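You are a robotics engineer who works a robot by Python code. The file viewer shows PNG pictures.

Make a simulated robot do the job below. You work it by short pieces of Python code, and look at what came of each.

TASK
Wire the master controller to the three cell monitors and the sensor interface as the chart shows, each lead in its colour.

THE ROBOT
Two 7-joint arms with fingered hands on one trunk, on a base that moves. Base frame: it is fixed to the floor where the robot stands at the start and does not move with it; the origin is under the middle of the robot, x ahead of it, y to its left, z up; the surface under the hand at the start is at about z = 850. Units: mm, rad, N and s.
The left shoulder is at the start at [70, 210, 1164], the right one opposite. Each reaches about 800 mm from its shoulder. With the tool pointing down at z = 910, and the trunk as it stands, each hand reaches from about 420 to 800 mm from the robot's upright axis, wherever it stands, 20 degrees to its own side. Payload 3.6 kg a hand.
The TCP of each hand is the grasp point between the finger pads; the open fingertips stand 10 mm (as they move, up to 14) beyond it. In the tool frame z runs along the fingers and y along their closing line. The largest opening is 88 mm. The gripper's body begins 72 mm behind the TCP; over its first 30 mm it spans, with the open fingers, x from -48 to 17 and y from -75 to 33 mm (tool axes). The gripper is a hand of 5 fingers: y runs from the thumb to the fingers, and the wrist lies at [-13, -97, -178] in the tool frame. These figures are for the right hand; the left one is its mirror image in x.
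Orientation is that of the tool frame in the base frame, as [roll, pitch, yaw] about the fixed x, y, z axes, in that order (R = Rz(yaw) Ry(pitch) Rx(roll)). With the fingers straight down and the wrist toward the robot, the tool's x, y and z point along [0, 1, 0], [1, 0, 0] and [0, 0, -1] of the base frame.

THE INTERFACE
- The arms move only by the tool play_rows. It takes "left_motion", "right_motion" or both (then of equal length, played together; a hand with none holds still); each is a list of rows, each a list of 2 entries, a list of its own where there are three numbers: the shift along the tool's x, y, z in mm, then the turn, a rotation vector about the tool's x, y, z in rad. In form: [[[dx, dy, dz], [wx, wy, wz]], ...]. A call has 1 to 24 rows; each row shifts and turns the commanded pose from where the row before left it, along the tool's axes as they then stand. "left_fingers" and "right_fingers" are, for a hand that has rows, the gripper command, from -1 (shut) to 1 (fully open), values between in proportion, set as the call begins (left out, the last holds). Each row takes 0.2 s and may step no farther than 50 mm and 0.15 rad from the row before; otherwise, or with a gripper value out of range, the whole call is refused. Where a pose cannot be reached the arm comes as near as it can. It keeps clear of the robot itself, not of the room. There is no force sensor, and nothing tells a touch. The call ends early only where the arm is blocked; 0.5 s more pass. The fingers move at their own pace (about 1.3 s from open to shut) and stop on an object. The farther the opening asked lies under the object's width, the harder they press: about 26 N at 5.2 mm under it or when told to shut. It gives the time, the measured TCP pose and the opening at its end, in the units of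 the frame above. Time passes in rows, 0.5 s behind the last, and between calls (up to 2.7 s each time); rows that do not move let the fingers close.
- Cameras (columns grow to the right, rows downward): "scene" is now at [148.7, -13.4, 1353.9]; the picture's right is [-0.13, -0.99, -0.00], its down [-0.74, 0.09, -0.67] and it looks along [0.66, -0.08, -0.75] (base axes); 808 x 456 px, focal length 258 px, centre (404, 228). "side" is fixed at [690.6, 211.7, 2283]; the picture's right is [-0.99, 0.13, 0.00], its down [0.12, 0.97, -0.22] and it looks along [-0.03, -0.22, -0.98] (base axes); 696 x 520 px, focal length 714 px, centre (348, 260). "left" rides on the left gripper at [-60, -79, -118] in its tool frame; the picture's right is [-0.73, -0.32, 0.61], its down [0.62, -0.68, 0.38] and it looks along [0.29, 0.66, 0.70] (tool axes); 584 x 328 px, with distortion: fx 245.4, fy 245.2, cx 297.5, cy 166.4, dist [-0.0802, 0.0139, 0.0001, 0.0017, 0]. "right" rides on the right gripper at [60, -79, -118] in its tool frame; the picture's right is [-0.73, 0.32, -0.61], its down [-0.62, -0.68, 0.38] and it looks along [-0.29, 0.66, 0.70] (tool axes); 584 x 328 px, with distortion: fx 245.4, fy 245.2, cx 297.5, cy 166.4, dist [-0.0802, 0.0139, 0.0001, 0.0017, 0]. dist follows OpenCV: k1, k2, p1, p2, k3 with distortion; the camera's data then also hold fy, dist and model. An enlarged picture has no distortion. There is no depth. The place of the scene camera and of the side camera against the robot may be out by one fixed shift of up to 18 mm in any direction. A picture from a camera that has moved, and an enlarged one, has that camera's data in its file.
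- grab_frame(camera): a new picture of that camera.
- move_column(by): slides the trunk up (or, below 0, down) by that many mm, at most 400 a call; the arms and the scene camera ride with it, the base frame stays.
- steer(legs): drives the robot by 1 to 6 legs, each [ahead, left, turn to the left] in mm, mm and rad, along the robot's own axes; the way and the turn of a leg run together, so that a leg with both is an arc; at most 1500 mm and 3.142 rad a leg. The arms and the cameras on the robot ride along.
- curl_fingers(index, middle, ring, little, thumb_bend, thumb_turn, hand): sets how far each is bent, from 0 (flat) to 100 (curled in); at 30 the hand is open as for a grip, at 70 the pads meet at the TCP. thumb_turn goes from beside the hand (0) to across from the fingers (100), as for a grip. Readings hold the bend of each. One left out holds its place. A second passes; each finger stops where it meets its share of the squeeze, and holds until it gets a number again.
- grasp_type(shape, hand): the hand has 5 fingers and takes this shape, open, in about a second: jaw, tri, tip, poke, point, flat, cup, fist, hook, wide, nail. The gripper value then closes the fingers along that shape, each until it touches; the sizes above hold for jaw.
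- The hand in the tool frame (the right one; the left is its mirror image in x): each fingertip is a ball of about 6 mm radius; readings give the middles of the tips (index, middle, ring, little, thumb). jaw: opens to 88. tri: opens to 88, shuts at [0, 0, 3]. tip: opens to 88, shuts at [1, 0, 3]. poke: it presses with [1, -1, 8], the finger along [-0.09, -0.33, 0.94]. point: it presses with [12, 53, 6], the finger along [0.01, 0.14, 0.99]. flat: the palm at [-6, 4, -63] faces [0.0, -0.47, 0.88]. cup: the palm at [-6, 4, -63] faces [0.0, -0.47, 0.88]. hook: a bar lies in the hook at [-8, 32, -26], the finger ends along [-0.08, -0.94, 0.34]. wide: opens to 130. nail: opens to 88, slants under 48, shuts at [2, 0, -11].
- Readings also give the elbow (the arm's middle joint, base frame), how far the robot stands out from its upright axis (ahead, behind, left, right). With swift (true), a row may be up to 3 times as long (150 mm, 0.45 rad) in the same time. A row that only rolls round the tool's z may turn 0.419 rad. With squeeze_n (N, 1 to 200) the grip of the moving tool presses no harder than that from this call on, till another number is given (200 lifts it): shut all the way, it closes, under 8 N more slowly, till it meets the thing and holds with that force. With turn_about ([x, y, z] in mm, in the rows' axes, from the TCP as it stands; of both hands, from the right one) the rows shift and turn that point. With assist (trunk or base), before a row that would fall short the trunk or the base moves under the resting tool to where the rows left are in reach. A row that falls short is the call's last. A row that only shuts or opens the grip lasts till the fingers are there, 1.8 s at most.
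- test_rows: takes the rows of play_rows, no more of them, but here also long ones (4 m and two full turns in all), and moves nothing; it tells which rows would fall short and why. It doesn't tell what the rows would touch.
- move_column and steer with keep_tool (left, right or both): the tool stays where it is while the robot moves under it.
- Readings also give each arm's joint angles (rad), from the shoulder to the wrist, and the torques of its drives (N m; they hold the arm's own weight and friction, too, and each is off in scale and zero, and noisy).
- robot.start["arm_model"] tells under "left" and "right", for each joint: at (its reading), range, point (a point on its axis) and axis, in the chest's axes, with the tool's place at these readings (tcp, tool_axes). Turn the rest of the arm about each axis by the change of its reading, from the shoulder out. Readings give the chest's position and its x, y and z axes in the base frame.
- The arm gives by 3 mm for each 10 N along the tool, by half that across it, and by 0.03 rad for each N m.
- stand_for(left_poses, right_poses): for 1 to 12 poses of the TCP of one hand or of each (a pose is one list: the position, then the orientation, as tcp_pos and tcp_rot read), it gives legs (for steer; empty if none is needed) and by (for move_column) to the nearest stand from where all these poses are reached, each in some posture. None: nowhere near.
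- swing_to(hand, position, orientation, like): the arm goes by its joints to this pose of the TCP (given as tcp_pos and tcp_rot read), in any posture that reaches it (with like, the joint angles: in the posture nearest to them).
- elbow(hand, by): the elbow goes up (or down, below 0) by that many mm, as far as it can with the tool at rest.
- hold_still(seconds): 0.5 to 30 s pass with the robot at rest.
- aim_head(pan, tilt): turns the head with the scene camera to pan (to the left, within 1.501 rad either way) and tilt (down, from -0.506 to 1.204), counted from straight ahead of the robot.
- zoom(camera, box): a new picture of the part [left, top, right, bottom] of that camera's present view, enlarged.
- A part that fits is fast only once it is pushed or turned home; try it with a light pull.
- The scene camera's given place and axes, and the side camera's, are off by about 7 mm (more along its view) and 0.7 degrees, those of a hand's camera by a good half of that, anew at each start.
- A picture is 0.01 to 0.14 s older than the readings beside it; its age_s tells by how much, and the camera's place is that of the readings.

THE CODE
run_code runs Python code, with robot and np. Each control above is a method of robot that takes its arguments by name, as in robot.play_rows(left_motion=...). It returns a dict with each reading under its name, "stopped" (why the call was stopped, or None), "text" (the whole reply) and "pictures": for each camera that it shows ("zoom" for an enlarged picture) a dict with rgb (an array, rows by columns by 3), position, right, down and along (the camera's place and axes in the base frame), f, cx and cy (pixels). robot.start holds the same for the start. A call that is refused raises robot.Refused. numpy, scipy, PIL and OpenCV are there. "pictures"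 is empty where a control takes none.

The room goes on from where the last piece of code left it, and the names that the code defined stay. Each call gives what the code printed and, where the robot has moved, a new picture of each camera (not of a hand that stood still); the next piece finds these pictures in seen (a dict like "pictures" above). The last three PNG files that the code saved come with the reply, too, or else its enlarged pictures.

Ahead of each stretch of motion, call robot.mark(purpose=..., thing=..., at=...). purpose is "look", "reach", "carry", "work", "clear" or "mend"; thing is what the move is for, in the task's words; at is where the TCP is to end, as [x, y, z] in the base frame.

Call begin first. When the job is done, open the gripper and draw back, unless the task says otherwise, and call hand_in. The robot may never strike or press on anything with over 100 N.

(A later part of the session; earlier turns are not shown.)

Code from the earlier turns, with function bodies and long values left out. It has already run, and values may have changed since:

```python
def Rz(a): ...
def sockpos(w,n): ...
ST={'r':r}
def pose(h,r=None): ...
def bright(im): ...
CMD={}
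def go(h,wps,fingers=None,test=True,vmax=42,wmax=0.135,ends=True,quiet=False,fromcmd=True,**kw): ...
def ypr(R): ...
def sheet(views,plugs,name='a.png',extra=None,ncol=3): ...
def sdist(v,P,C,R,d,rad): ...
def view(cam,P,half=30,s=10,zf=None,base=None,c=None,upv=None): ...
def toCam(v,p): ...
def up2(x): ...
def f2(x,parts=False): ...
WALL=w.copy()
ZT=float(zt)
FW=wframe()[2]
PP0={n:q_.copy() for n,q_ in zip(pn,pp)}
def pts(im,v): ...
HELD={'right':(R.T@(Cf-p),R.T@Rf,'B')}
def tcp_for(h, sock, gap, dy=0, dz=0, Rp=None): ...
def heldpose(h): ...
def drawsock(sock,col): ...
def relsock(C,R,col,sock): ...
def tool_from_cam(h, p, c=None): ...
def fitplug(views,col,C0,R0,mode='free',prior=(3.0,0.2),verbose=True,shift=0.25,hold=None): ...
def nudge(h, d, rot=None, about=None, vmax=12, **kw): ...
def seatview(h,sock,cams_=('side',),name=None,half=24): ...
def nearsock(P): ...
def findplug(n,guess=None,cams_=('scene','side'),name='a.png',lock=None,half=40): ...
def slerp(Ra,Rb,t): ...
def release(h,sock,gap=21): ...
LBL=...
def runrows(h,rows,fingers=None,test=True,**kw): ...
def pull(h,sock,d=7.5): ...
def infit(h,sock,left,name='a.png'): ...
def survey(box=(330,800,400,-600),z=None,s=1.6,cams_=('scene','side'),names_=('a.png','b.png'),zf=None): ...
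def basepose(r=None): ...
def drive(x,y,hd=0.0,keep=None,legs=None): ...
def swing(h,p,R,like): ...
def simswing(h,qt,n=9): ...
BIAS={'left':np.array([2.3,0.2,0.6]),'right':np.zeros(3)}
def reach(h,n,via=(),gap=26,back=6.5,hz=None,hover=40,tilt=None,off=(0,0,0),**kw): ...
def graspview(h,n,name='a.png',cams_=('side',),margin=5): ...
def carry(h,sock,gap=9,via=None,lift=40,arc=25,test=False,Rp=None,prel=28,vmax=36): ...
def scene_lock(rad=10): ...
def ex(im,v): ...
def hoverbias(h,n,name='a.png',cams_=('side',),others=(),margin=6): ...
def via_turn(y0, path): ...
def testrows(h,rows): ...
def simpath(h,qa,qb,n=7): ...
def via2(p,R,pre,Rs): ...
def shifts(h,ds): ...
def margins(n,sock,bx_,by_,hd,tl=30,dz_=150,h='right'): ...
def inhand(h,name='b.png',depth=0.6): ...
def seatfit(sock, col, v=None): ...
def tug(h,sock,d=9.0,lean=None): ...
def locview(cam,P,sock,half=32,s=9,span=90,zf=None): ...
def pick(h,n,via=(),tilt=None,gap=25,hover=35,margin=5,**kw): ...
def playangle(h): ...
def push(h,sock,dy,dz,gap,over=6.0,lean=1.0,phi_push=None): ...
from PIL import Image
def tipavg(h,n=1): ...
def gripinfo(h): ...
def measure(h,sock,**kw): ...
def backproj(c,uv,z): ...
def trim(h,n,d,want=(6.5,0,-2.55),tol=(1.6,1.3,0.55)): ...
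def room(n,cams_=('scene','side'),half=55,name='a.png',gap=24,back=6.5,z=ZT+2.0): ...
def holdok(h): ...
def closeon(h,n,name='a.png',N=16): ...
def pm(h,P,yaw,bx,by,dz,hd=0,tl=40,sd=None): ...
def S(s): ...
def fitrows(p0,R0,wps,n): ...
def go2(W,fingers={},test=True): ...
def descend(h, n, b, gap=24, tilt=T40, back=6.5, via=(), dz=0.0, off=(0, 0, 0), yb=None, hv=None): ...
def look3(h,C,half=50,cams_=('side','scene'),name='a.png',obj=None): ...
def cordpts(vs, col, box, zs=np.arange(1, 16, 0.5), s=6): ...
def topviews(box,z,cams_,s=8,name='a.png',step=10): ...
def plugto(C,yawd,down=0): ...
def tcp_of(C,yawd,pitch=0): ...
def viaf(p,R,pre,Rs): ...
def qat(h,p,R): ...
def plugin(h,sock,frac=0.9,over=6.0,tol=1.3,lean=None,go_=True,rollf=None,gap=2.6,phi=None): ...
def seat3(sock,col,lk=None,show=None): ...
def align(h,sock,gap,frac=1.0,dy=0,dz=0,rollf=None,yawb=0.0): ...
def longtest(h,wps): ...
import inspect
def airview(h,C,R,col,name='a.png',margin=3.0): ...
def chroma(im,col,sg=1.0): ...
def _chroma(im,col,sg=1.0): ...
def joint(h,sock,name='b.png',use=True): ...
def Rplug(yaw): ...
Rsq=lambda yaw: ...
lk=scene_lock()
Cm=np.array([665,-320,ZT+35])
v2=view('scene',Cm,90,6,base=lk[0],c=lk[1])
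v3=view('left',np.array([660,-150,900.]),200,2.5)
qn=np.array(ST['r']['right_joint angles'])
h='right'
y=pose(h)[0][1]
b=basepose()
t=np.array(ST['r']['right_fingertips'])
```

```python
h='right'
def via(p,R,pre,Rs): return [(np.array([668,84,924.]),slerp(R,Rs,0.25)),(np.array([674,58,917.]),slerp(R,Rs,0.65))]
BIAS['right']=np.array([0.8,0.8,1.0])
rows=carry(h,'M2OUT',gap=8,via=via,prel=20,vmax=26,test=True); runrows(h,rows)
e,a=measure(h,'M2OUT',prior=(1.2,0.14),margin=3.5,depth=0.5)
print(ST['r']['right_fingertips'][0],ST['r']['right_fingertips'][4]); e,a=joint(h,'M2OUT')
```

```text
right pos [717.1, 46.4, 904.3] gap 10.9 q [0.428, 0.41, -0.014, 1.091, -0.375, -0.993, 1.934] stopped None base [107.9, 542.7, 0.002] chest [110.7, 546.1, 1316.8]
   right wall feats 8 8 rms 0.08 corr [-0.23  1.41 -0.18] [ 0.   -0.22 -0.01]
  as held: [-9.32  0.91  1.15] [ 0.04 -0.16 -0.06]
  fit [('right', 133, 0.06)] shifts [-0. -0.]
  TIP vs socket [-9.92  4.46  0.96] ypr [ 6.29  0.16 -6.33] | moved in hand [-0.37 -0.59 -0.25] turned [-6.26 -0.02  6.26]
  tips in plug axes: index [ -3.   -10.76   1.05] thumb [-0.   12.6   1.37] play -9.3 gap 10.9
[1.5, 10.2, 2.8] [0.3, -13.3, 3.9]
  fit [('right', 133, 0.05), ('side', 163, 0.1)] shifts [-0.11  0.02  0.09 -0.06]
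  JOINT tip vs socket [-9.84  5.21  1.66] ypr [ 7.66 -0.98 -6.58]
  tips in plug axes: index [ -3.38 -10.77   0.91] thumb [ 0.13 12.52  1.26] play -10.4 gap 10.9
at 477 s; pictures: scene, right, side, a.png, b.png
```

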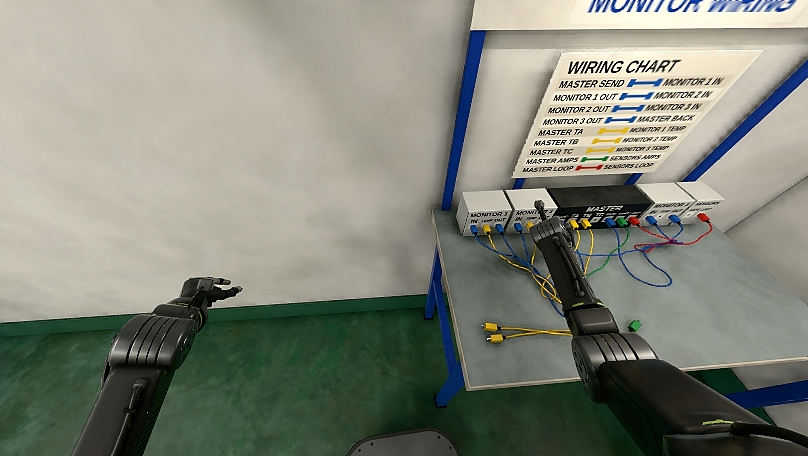

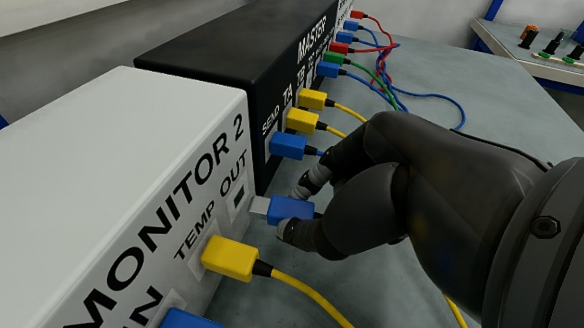

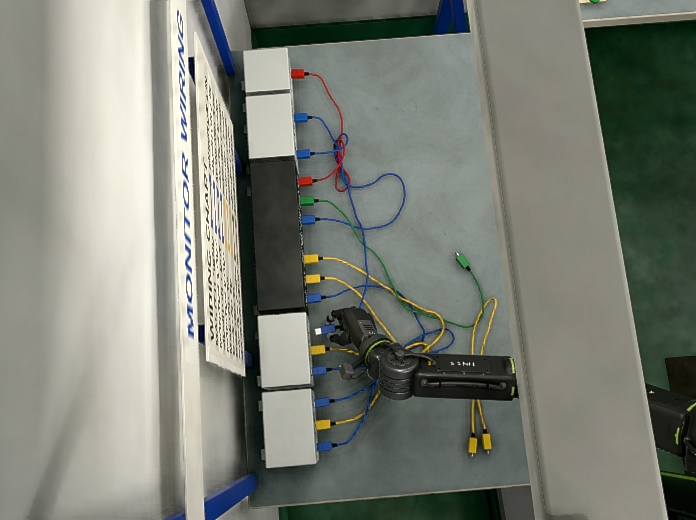

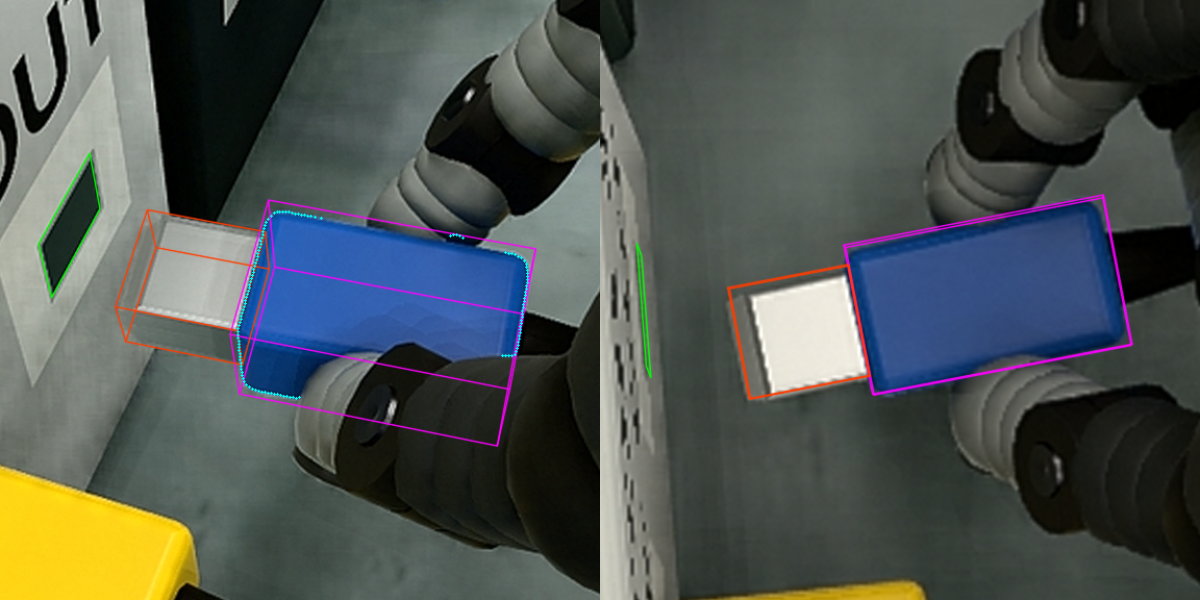

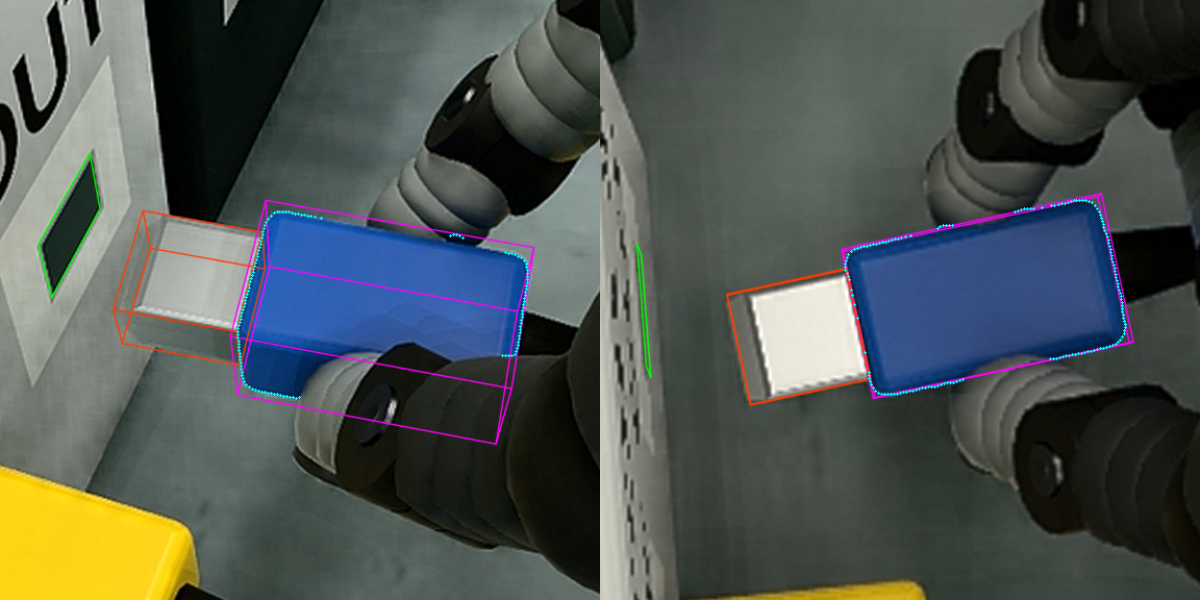

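```python
src=inspect.getsource(push).replace('phi_push,0,16)','phi_push,-5,16)'); exec(src)
Pn,Rn=align(h,'M2OUT',2.8,0.9,yawb=-0.3); go(h,[(Pn,Rn)],wmax=0.07,vmax=8)
e,a=measure(h,'M2OUT',depth=0.4,name='c.png',prior=(0.9,0.1),margin=2.5); e,a=joint(h,'M2OUT')
```

```text
right pos [725.8, 43.7, 903.7] gap 9.6 q [0.529, 0.377, 0.023, 0.981, -0.363, -1.068, 1.969] stopped None base [107.9, 542.7, 0.002] chest [111.0, 546.1, 1316.8]
  err [0.51 1.2  1.9 ] [-0.22 -0.01 -0.14] 3 rows
   right wall feats 4 4 rms 0.05 corr [-1.5   0.34 -0.08] [ 0.01 -0.05 -0.03]
  as held: [-2.85 -0.25  0.59] [ 0.31  0.01 -0.65]
  fit [('right', 167, 0.05)] shifts [0. 0.]
  TIP vs socket [-1.93 -3.88  1.25] ypr [-5.15 -0.98  4.3 ] | moved in hand [1.12 0.87 0.46] turned [ 4.9  -1.16 -5.43]
  tips in plug axes: index [ -2.44 -11.54   0.72] thumb [-0.8  11.81  1.68] play -3.2 gap 9.6
  fit [('right', 167, 0.06), ('side', 190, 0.09)] shifts [-0.27  0.02  0.25 -0.1 ]
  JOINT tip vs socket [-1.57 -3.91  1.2 ] ypr [-5.23 -1.2   5.79]
  tips in plug axes: index [ -2.79 -11.56   1.19] thumb [-1.17 11.81  1.55] play -2.3 gap 9.6
at 481 s; pictures: scene, right, side, c.png, b.png
```

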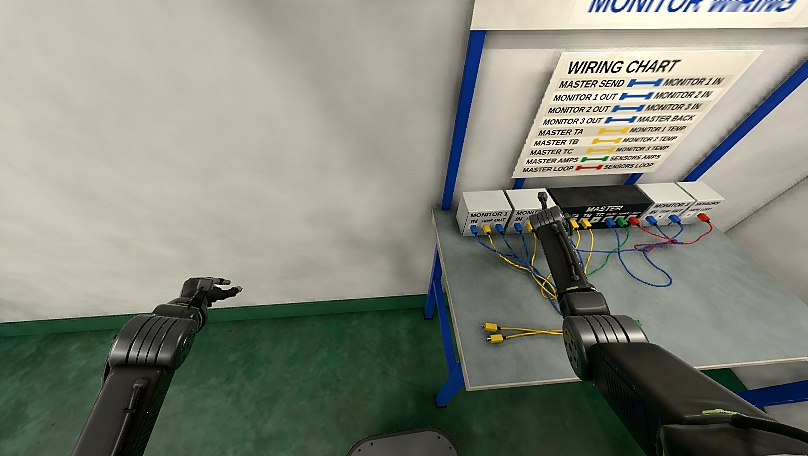

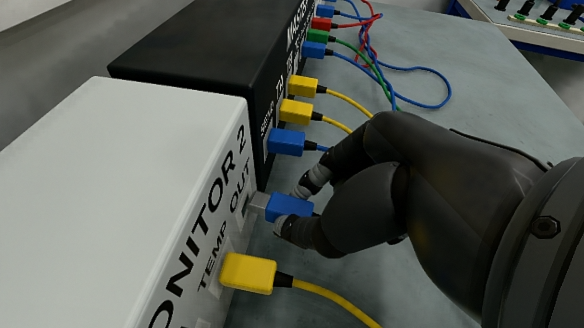

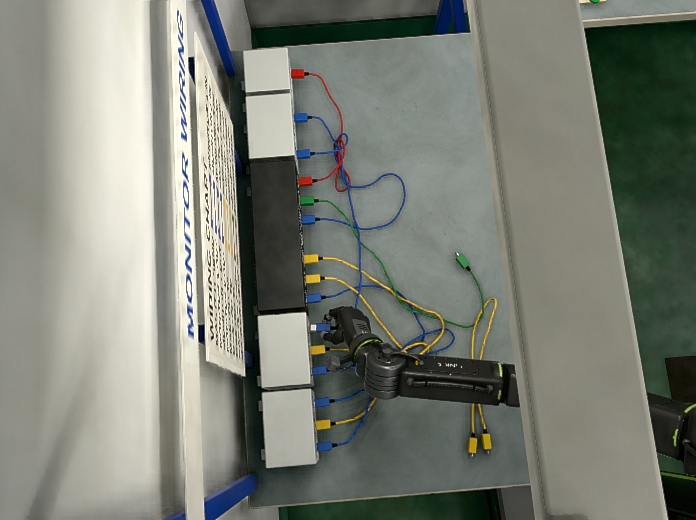

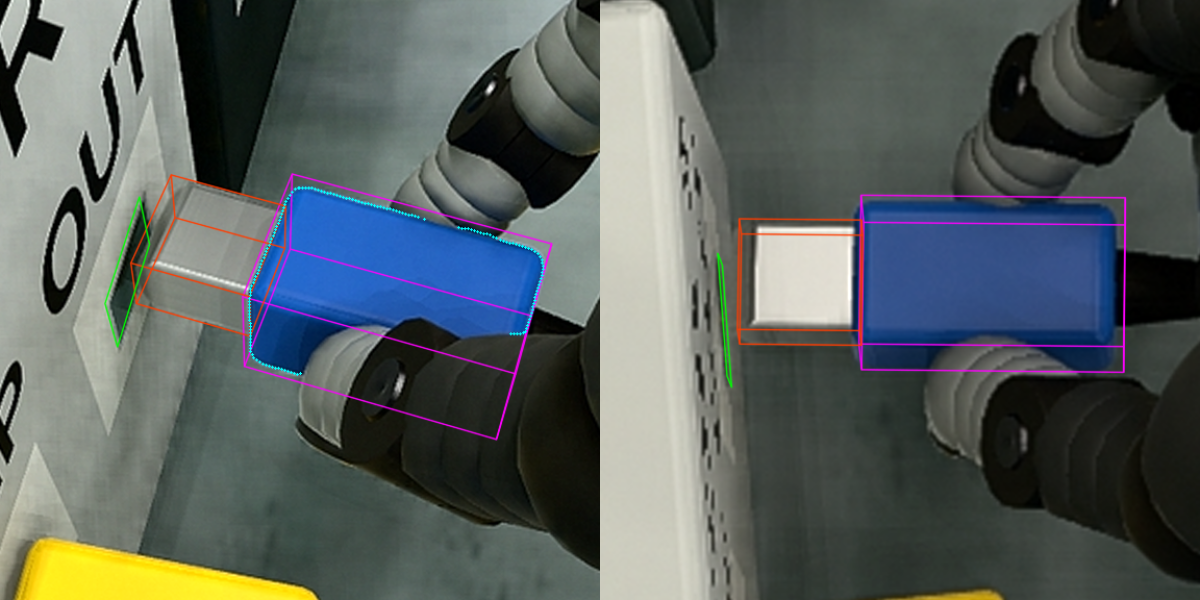

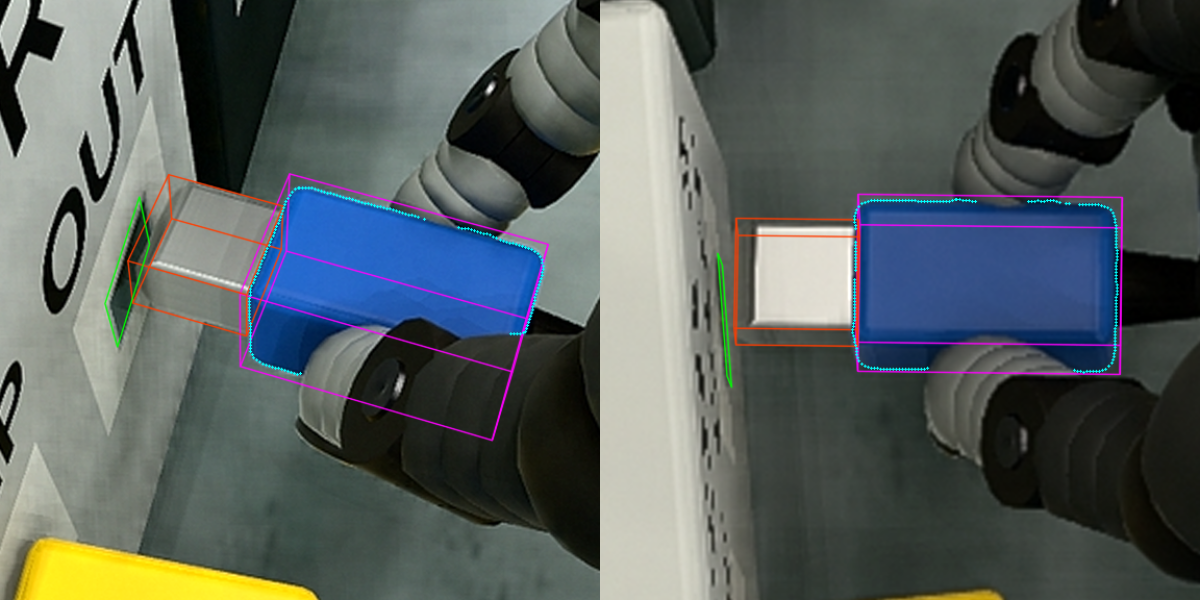

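```python
Pn,Rn=align(h,'M2OUT',2.2,0.92,yawb=-0.4); go(h,[(Pn,Rn)],wmax=0.06,vmax=8)
e,a=measure(h,'M2OUT',depth=0.4,name='c.png',prior=(0.9,0.1),margin=2.5); e,a=joint(h,'M2OUT')
if max(abs(e[1]),abs(e[2]))<1.2 and np.abs(a).max()<3: plugin(h,'M2OUT',go_=False,lean=1.4)
```

```text
right pos [723.8, 45.6, 902.4] gap 9.7 q [0.497, 0.387, -0.019, 1.007, -0.405, -1.038, 1.941] stopped None base [107.9, 542.7, 0.002] chest [110.8, 546.1, 1316.8]
  err [-0.85  1.4   1.21] [-0.07 -0.04  0.04] 3 rows
   right wall feats 6 5 rms 0.12 corr [-0.33  2.05 -0.21] [-0.03 -0.2  -0.01]
  as held: [-2.46  0.23 -0.92] [-0.61 -0.23  0.4 ]
  fit [('right', 162, 0.04)] shifts [-0. -0.]
  TIP vs socket [-3.15 -3.27 -1.95] ypr [-7.76  1.4   5.34] | moved in hand [-0.5   0.17 -0.02] turned [ 5.01  1.26 -7.22]
  tips in plug axes: index [ -1.97 -11.11   0.66] thumb [-1.1  13.14  1.46] play 6.5 gap 9.7
  fit [('right', 162, 0.06), ('side', 188, 0.09)] shifts [-0.2   0.    0.18 -0.08]
  JOINT tip vs socket [-2.9  -3.01 -1.46] ypr [-7.68  0.72  5.88]
  tips in plug axes: index [ -2.2  -11.36   0.64] thumb [-1.26 12.89  1.2 ] play 6.7 gap 9.7
at 485 s; pictures: scene, right, side, c.png, b.png
```

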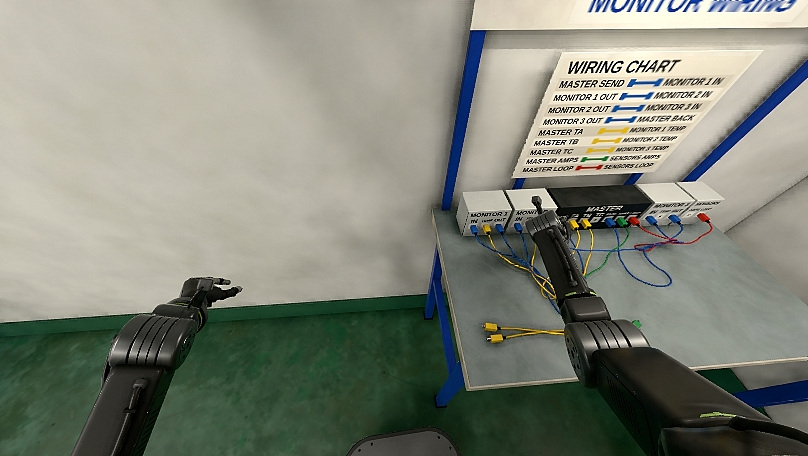

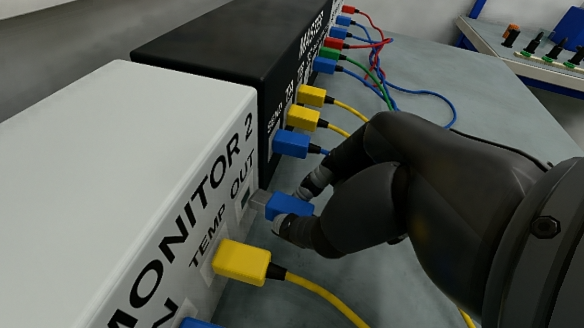

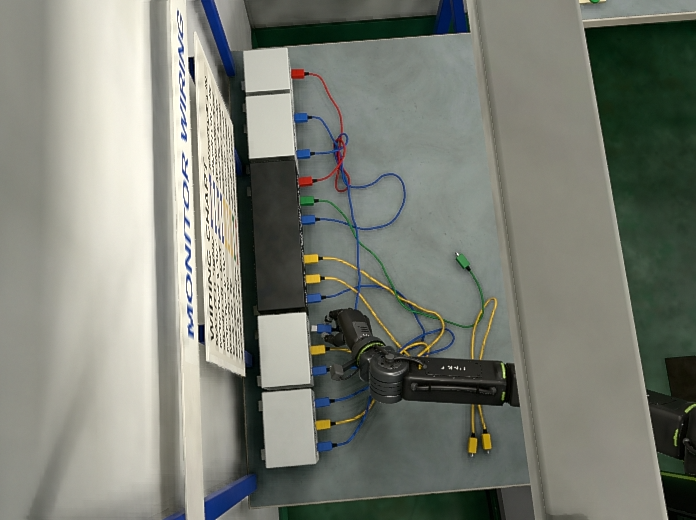

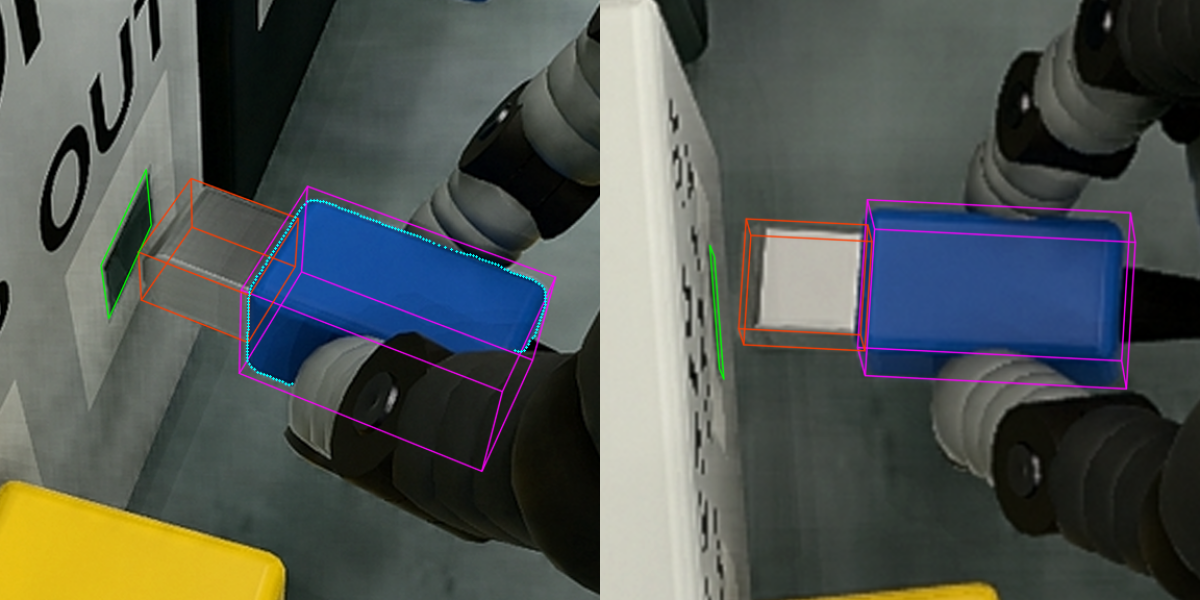

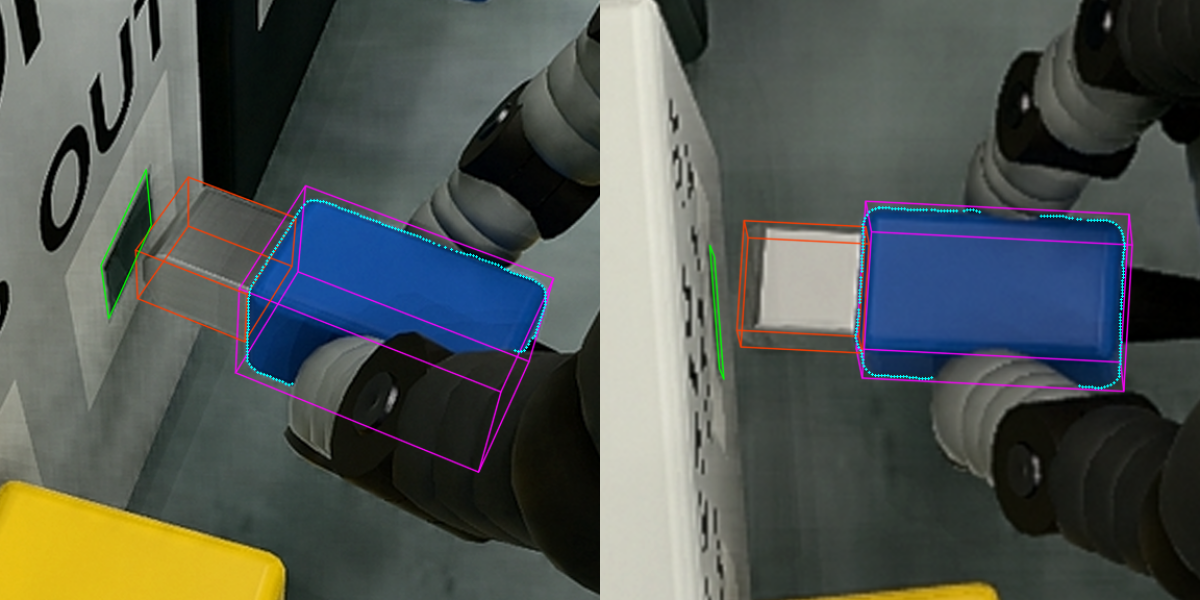

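```python
def homein(h,sock,tries=2,lean=1.4,yawb=-0.4,fresh=True,phi=None,over=6.0):
    if fresh: measure(h,sock,depth=0.4,name='c.png',prior=(0.9,0.1),margin=2.5); joint(h,sock)
    for i in range(tries):
        if abs(playangle(h))>13: print('play too large'); return False
        Pn,Rn=align(h,sock,2.2,0.95,yawb=yawb); go(h,[(Pn,Rn)],wmax=0.07,vmax=8,quiet=True)
        measure(h,sock,depth=0.4,name='c.png',prior=(0.9,0.1),margin=2.5); e,a=joint(h,sock); t=ST['r'][h+'_fingertips']; print('  tips',t[0],t[4])
        if max(abs(e[1]),abs(e[2]))<1.25 and np.abs(a[:2]).max()<3 and abs(a[2])<(3.5 if HELD[h][2]=='B' else 10):
            return plugin(h,sock,go_=False,lean=lean,phi=phi,over=over)
    return False
homein(h,'M2OUT')
```

```text
right wall feats 7 5 rms 0.12 corr [-0.33  2.08 -0.21] [-0.03 -0.2  -0.01]
  as held: [-2.88 -2.97 -1.48] [-7.69  0.71  5.89]
  fit [('right', 163, 0.04)] shifts [-0.  0.]
  TIP vs socket [-3.14 -3.41 -2.15] ypr [-7.96  1.62  5.94] | moved in hand [-0.31  0.32  0.09] turned [ 0.06  0.88 -0.36]
  tips in plug axes: index [ -1.96 -11.02   0.83] thumb [-1.19 13.24  1.37] play 7.0 gap 9.7
  fit [('right', 163, 0.06), ('side', 171, 0.06)] shifts [-0.18  0.01  0.17 -0.08]
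  JOINT tip vs socket [-2.91 -3.02 -1.6 ] ypr [-7.69  0.96  5.78]
  tips in plug axes: index [ -2.18 -11.32   0.61] thumb [-1.26 12.93  1.22] play 6.6 gap 9.7
  err [-1.13  2.12  1.94] [ 0.18  0.07 -0.2 ] 3 rows
   right wall feats 8 8 rms 0.08 corr [-0.48  0.14  0.79] [ 0.02 -0.19 -0.03]
  as held: [-2.18 -0.42 -1.44] [-0.84  0.09  0.51]
  fit [('right', 167, 0.05)] shifts [-0. -0.]
  TIP vs socket [-3.45  1.84 -2.07] ypr [ 3.85  0.25 -3.68] | moved in hand [-1.31 -0.16 -0.25] turned [-4.2   0.04  4.69]
  tips in plug axes: index [ -3.22 -11.29   1.36] thumb [-0.3  11.66  3.21] play 0.4 gap 9.1
  fit [('right', 167, 0.07), ('side', 173, 0.08)] shifts [-0.15  0.01  0.13 -0.09]
  JOINT tip vs socket [-3.35  2.13 -1.6 ] ypr [ 3.59 -0.   -4.19]
  tips in plug axes: index [ -3.28 -11.7    0.9 ] thumb [-0.47 11.26  2.94] play 0.3 gap 9.1
  tips [-0.4, 11.2, 3.4] [3.2, -11.7, 2.2]
  err [-1.79  0.93  0.54] [-0.25  0.19  0.31] 2 rows
   right wall feats 7 8 rms 0.09 corr [-1.42  0.16 -1.1 ] [ 0.05 -0.32  0.  ]
  as held: [-2.78  1.01  1.24] [ 0.06  0.21 -0.4 ]
  fit [('right', 167, 0.05)] shifts [-0. -0.]
  TIP vs socket [-2.97  1.52  0.51] ypr [ 1.82  0.46 -1.95] | moved in hand [-0.49  0.29  0.42] turned [-1.56  0.21  1.76]
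  tips in plug axes: index [ -3.46 -11.32   1.18] thumb [-1.66 12.24  2.15] play -2.0 gap 9.5
  fit [('right', 167, 0.07), ('side', 177, 0.11)] shifts [-0.23 -0.01  0.22 -0.1 ]
  JOINT tip vs socket [-2.64  1.53  0.62] ypr [1.65 0.11 0.11]
  tips in plug axes: index [ -3.74 -11.36   1.66] thumb [-2.01 12.22  1.78] play -0.7 gap 9.5
  tips [-0.4, 11.2, 3.4] [0.8, -12.4, 2.6]
at 488 s; pictures: scene, right, side, c.png, b.png
```

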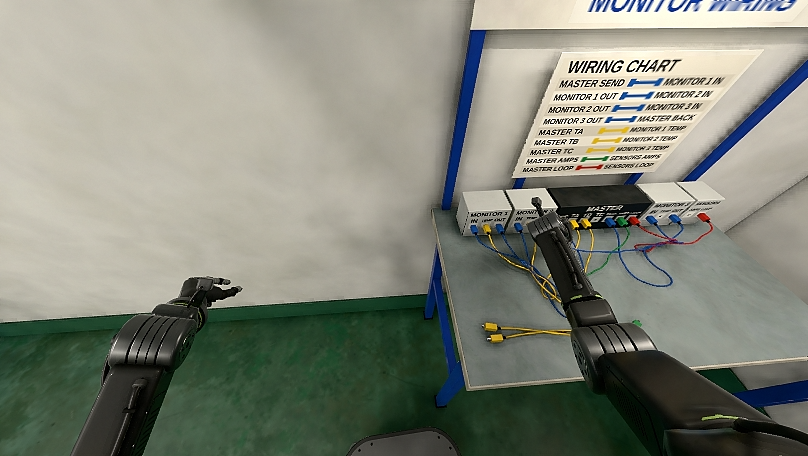

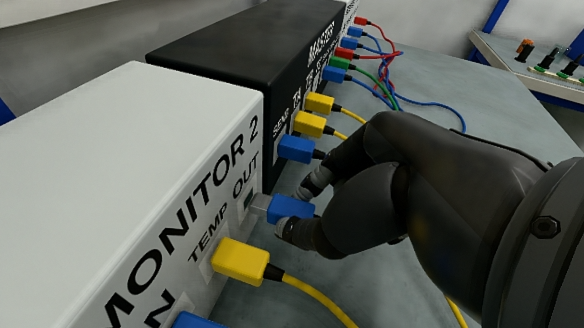

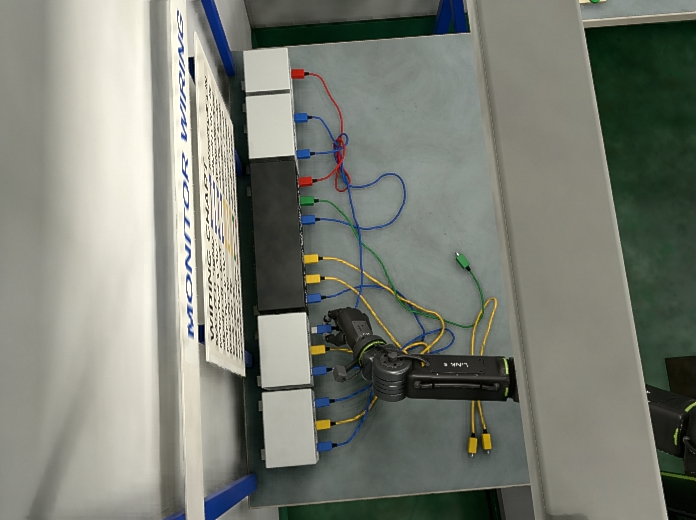

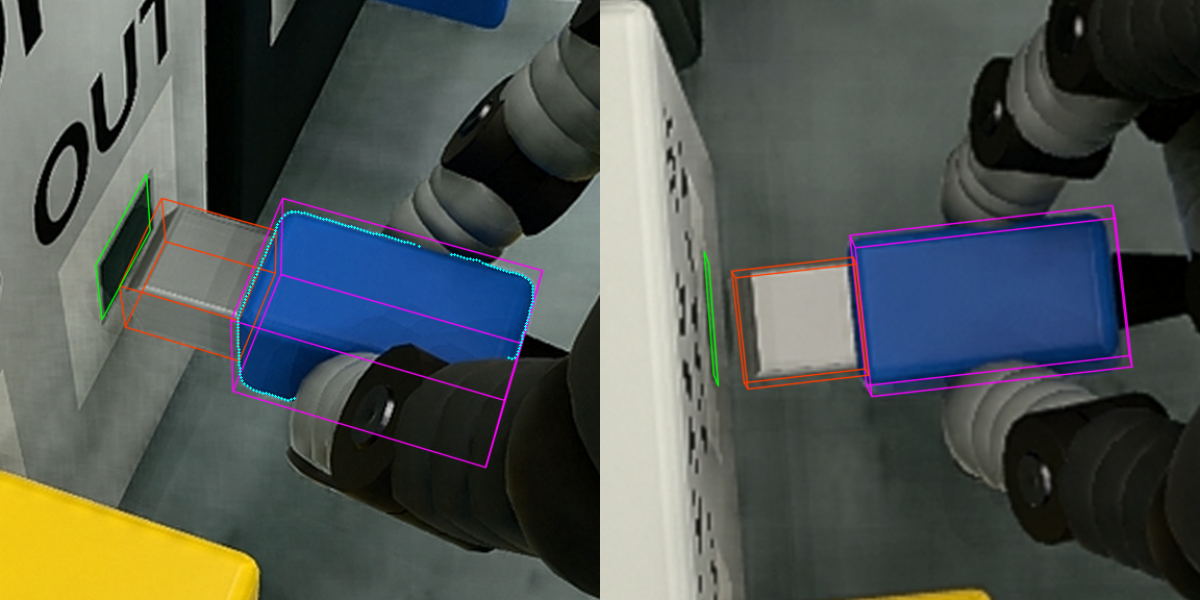

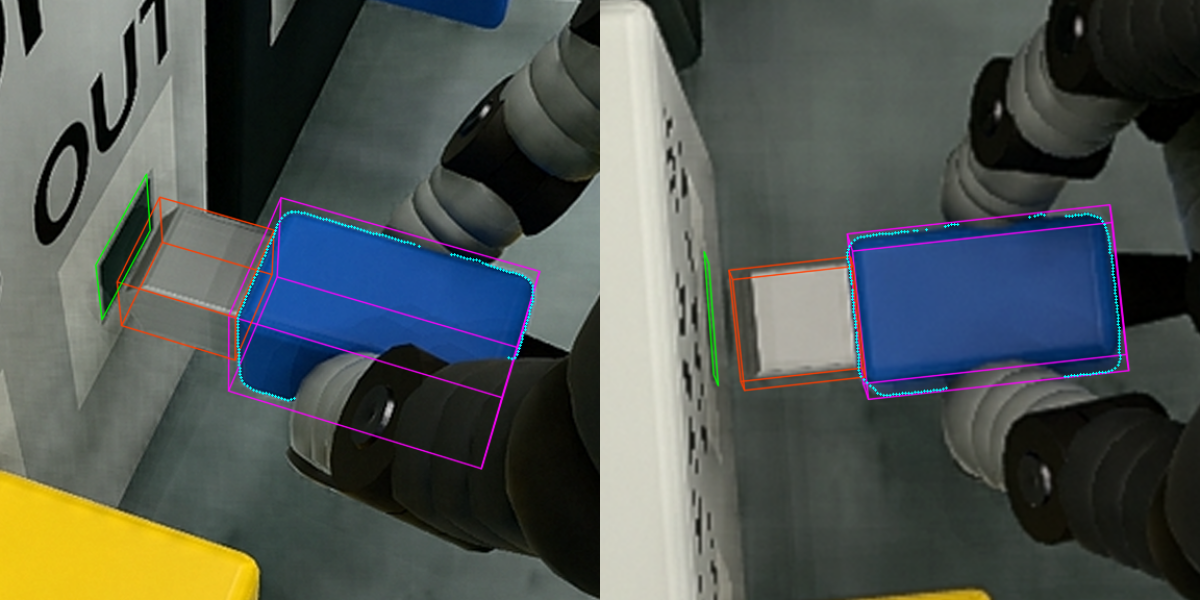

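```python
measure(h,'M2OUT',depth=0.4,name='c.png',prior=(0.9,0.1),margin=2.5); joint(h,'M2OUT')
plugin(h,'M2OUT',go_=False,lean=1.3,tol=1.9)
```

```text
right wall feats 7 8 rms 0.09 corr [-1.46  0.18 -1.14] [ 0.06 -0.3  -0.  ]
  as held: [-2.52  1.62  0.67] [1.66 0.13 0.08]
  fit [('right', 173, 0.04)] shifts [-0. -0.]
  TIP vs socket [-2.88  1.36  0.18] ypr [ 1.62  0.76 -1.19] | moved in hand [-0.4   0.23 -0.03] turned [-1.26  0.63 -0.04]
  tips in plug axes: index [ -3.39 -11.17   1.57] thumb [-1.68 12.4   2.22] play -1.4 gap 9.5
  fit [('right', 173, 0.08), ('side', 178, 0.1)] shifts [-0.21 -0.    0.19 -0.09]
  JOINT tip vs socket [-2.61  1.5   0.51] ypr [ 1.54  0.24 -0.12]
  tips in plug axes: index [ -3.63 -11.32   1.72] thumb [-1.95 12.27  1.91] play -0.7 gap 9.5
  play -0.7 roll by 4.3
right pos [739.9, 42.7, 906.9] gap 9.5 q [0.606, 0.384, -0.056, 0.853, -0.407, -0.993, 1.972] stopped None base [107.7, 542.7, 0.002] chest [107.0, 545.8, 1314.7]
  give [-8.47  0.25  3.09] torques [18.92, 3.28, -0.05, 7.38, -0.22, 3.02, 0.49] tips [-0.4, 11.2, 3.4] [-2.6, -10.8, 1.9]
  seat M2OUT: out by 3.40 mm, side -1.80, skew 4.8 deg (223 pts)
at 491 s; pictures: scene, right, side, c.png, b.png, a.png
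```

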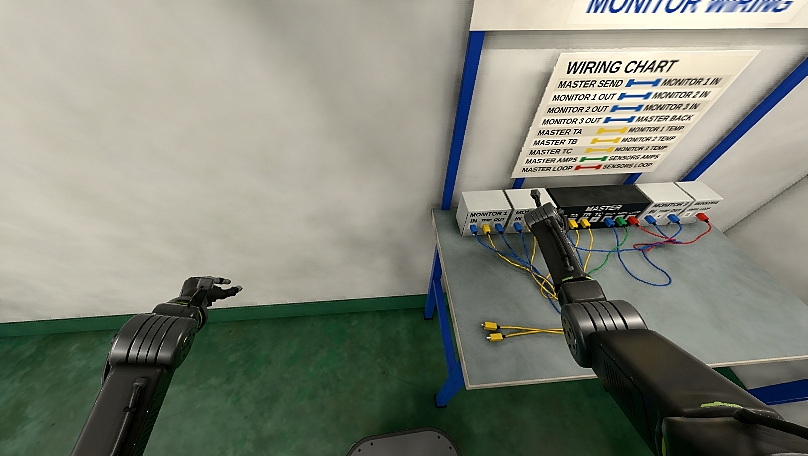

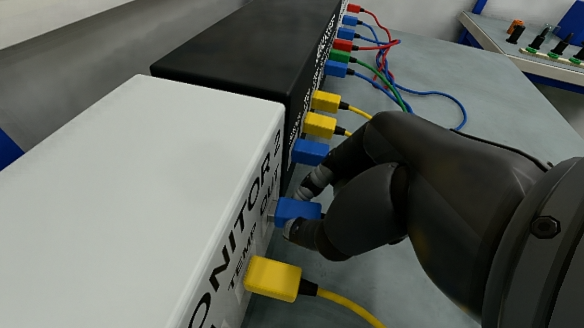

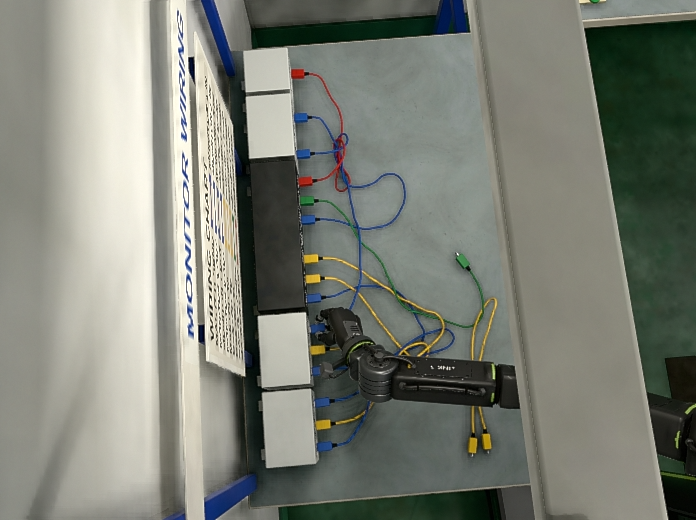

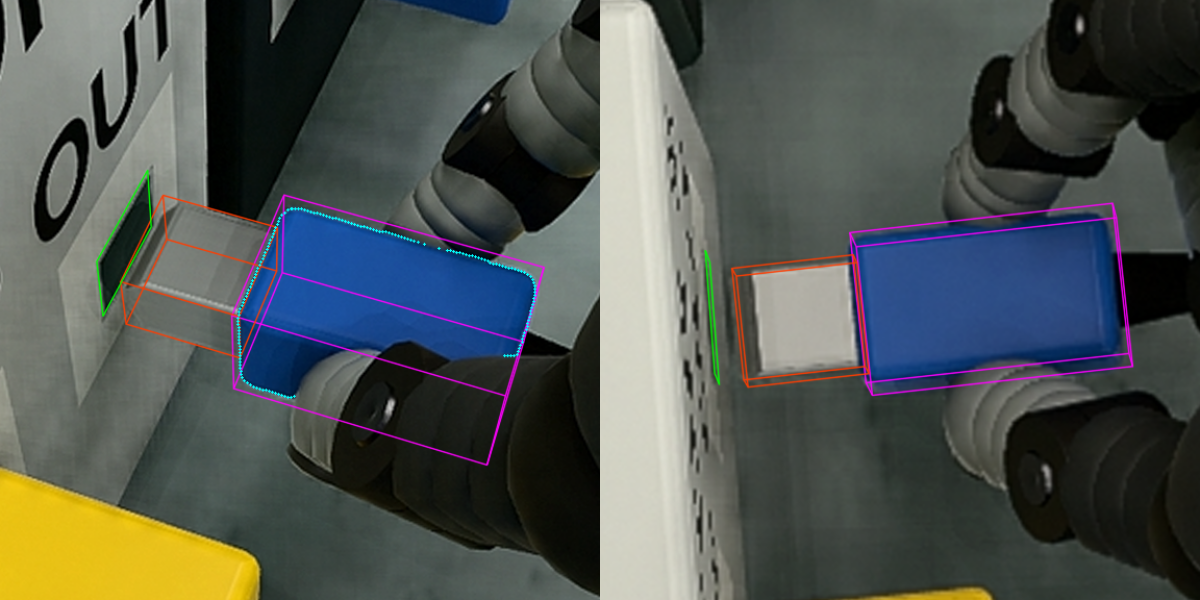

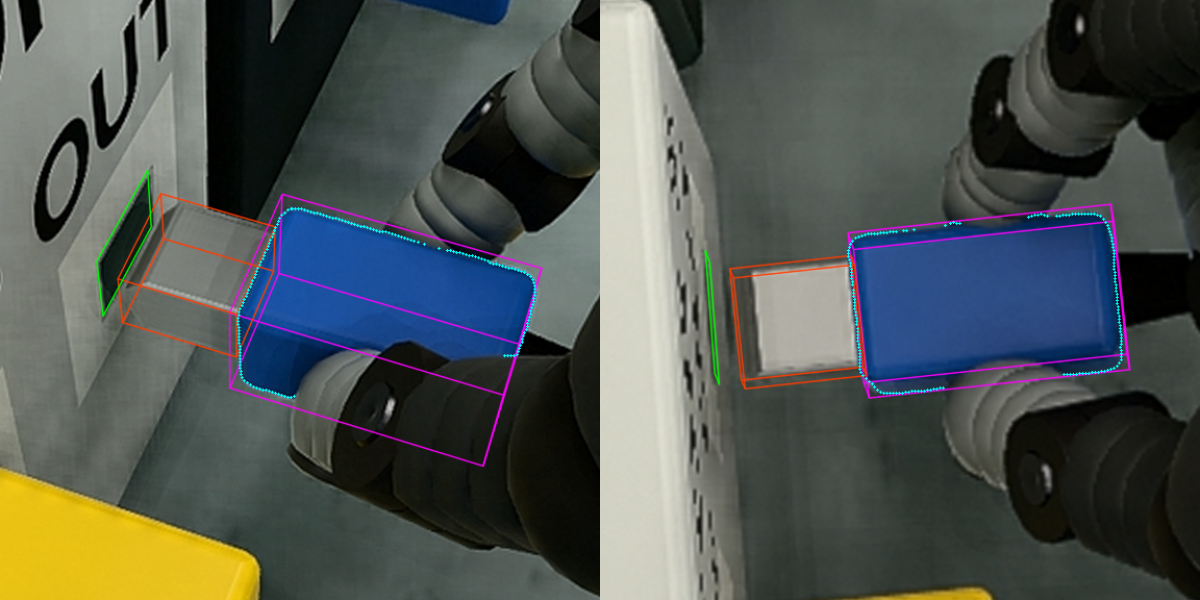

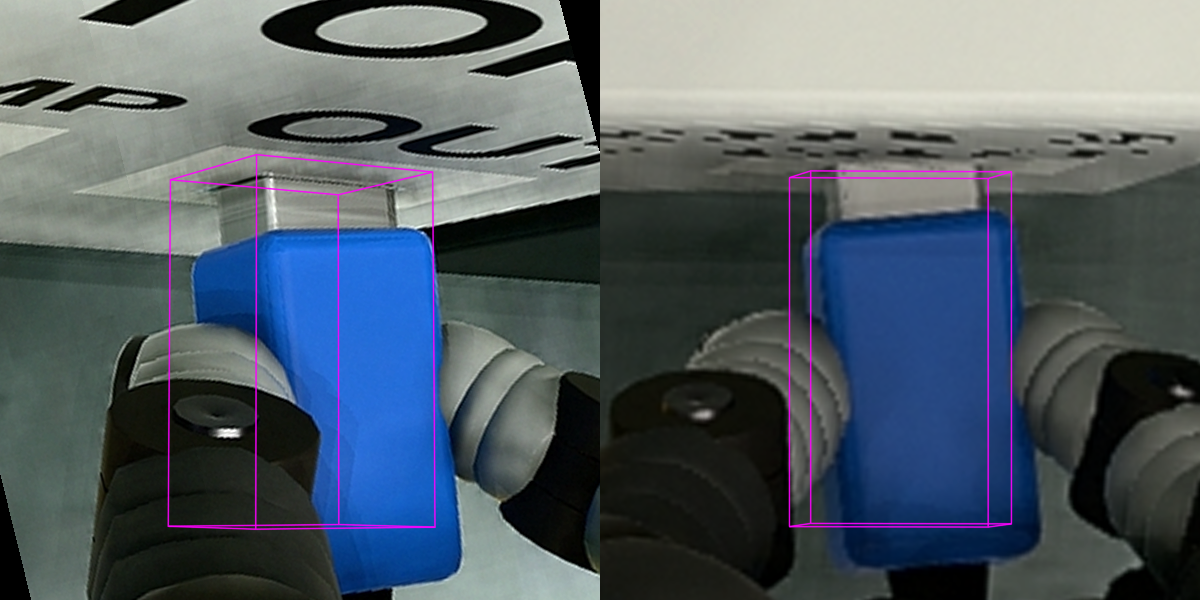

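```python
def stuck(h,sock):
    col=HELD[h][2]; C0=sockpos(WALL,sock)-FW*17.5; R0=Rz(WALL[3])
    vs=[locview(h,C0+FW*5,sock),locview('side',C0+FW*5,sock)]
    for u in vs: u['margin']=4
    C,R=fitplug(vs,col,C0,R0,prior=(2.5,0.15),shift=0.05,verbose=False)
    for u in vs: u['margin']=1.5
    C,R=fitplug(vs,col,C,R,prior=(1.5,0.1),shift=0.05); W=Rz(WALL[3])
    print('  centre vs seated',W.T@(C-(sockpos(WALL,sock)-FW*14)),'ypr',ypr(W.T@R))
    sheet(vs,[(C,R,col)],'b.png',extra=drawsock(sock,col)); return C,R
stuck(h,'M2OUT')
```

```text
right wall feats 4 4 rms 0.06 corr [-0.64 -0.13  0.11] [ 0.03 -0.04 -0.04]
  fit [('right', 161, 0.08), ('side', 185, 0.1)] shifts [-0.25 -0.04  0.25 -0.05]
  centre vs seated [-3.9  -1.67  1.19] ypr [ 5.05  0.94 -0.11]
at 491 s; pictures: b.png
```

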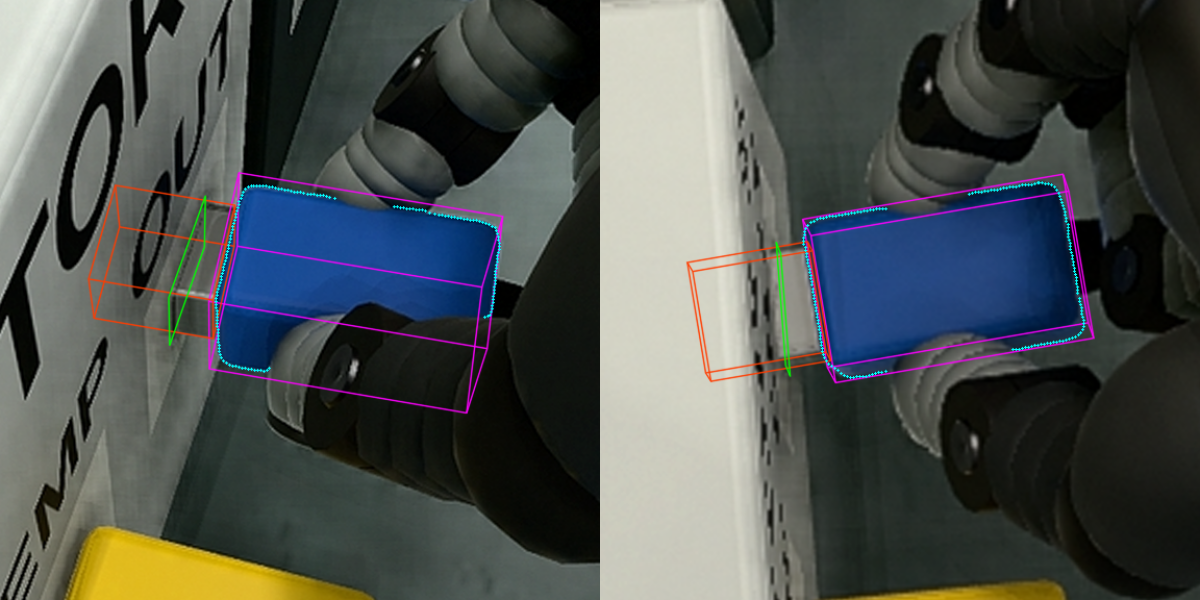

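```python
robot.mark(purpose='work',thing='blue plug into '+LBL['M2OUT'],at=(pose(h)[0]+FW*4).tolist())
shifts(h,[[-3.5,1.0,-0.5],[-0.5,1.7,-0.7],[2.5,0.2,0],[2.5,0.2,0],[1.5,0,0]])
seatview(h,'M2OUT',name='a.png'); seatfit('M2OUT','B'); stuck(h,'M2OUT')
```

```text
right pos [742.3, 44.8, 904.1] gap 9.4 q [0.611, 0.379, -0.059, 0.841, -0.419, -0.988, 1.983] stopped None base [107.9, 542.7, 0.002] chest [106.9, 545.6, 1314.1]
  give [-8.67 -0.64  1.49] torques [17.87, 2.18, -0.37, 6.86, -0.01, 2.67, 0.43] tips [-0.4, 11.2, 3.4] [0.0, -10.7, 1.7]
  seat M2OUT: out by -0.52 mm, side 0.85, skew -2.2 deg (219 pts)
   right wall feats 4 4 rms 0.06 corr [-0.04  1.32 -0.79] [-0.01 -0.05 -0.08]
  fit [('right', 154, 0.08), ('side', 181, 0.11)] shifts [-0.24 -0.02  0.24 -0.07]
  centre vs seated [0.13 0.88 0.44] ypr [-1.87 -0.6   1.03]
at 492 s; pictures: scene, side, a.png, b.png
```

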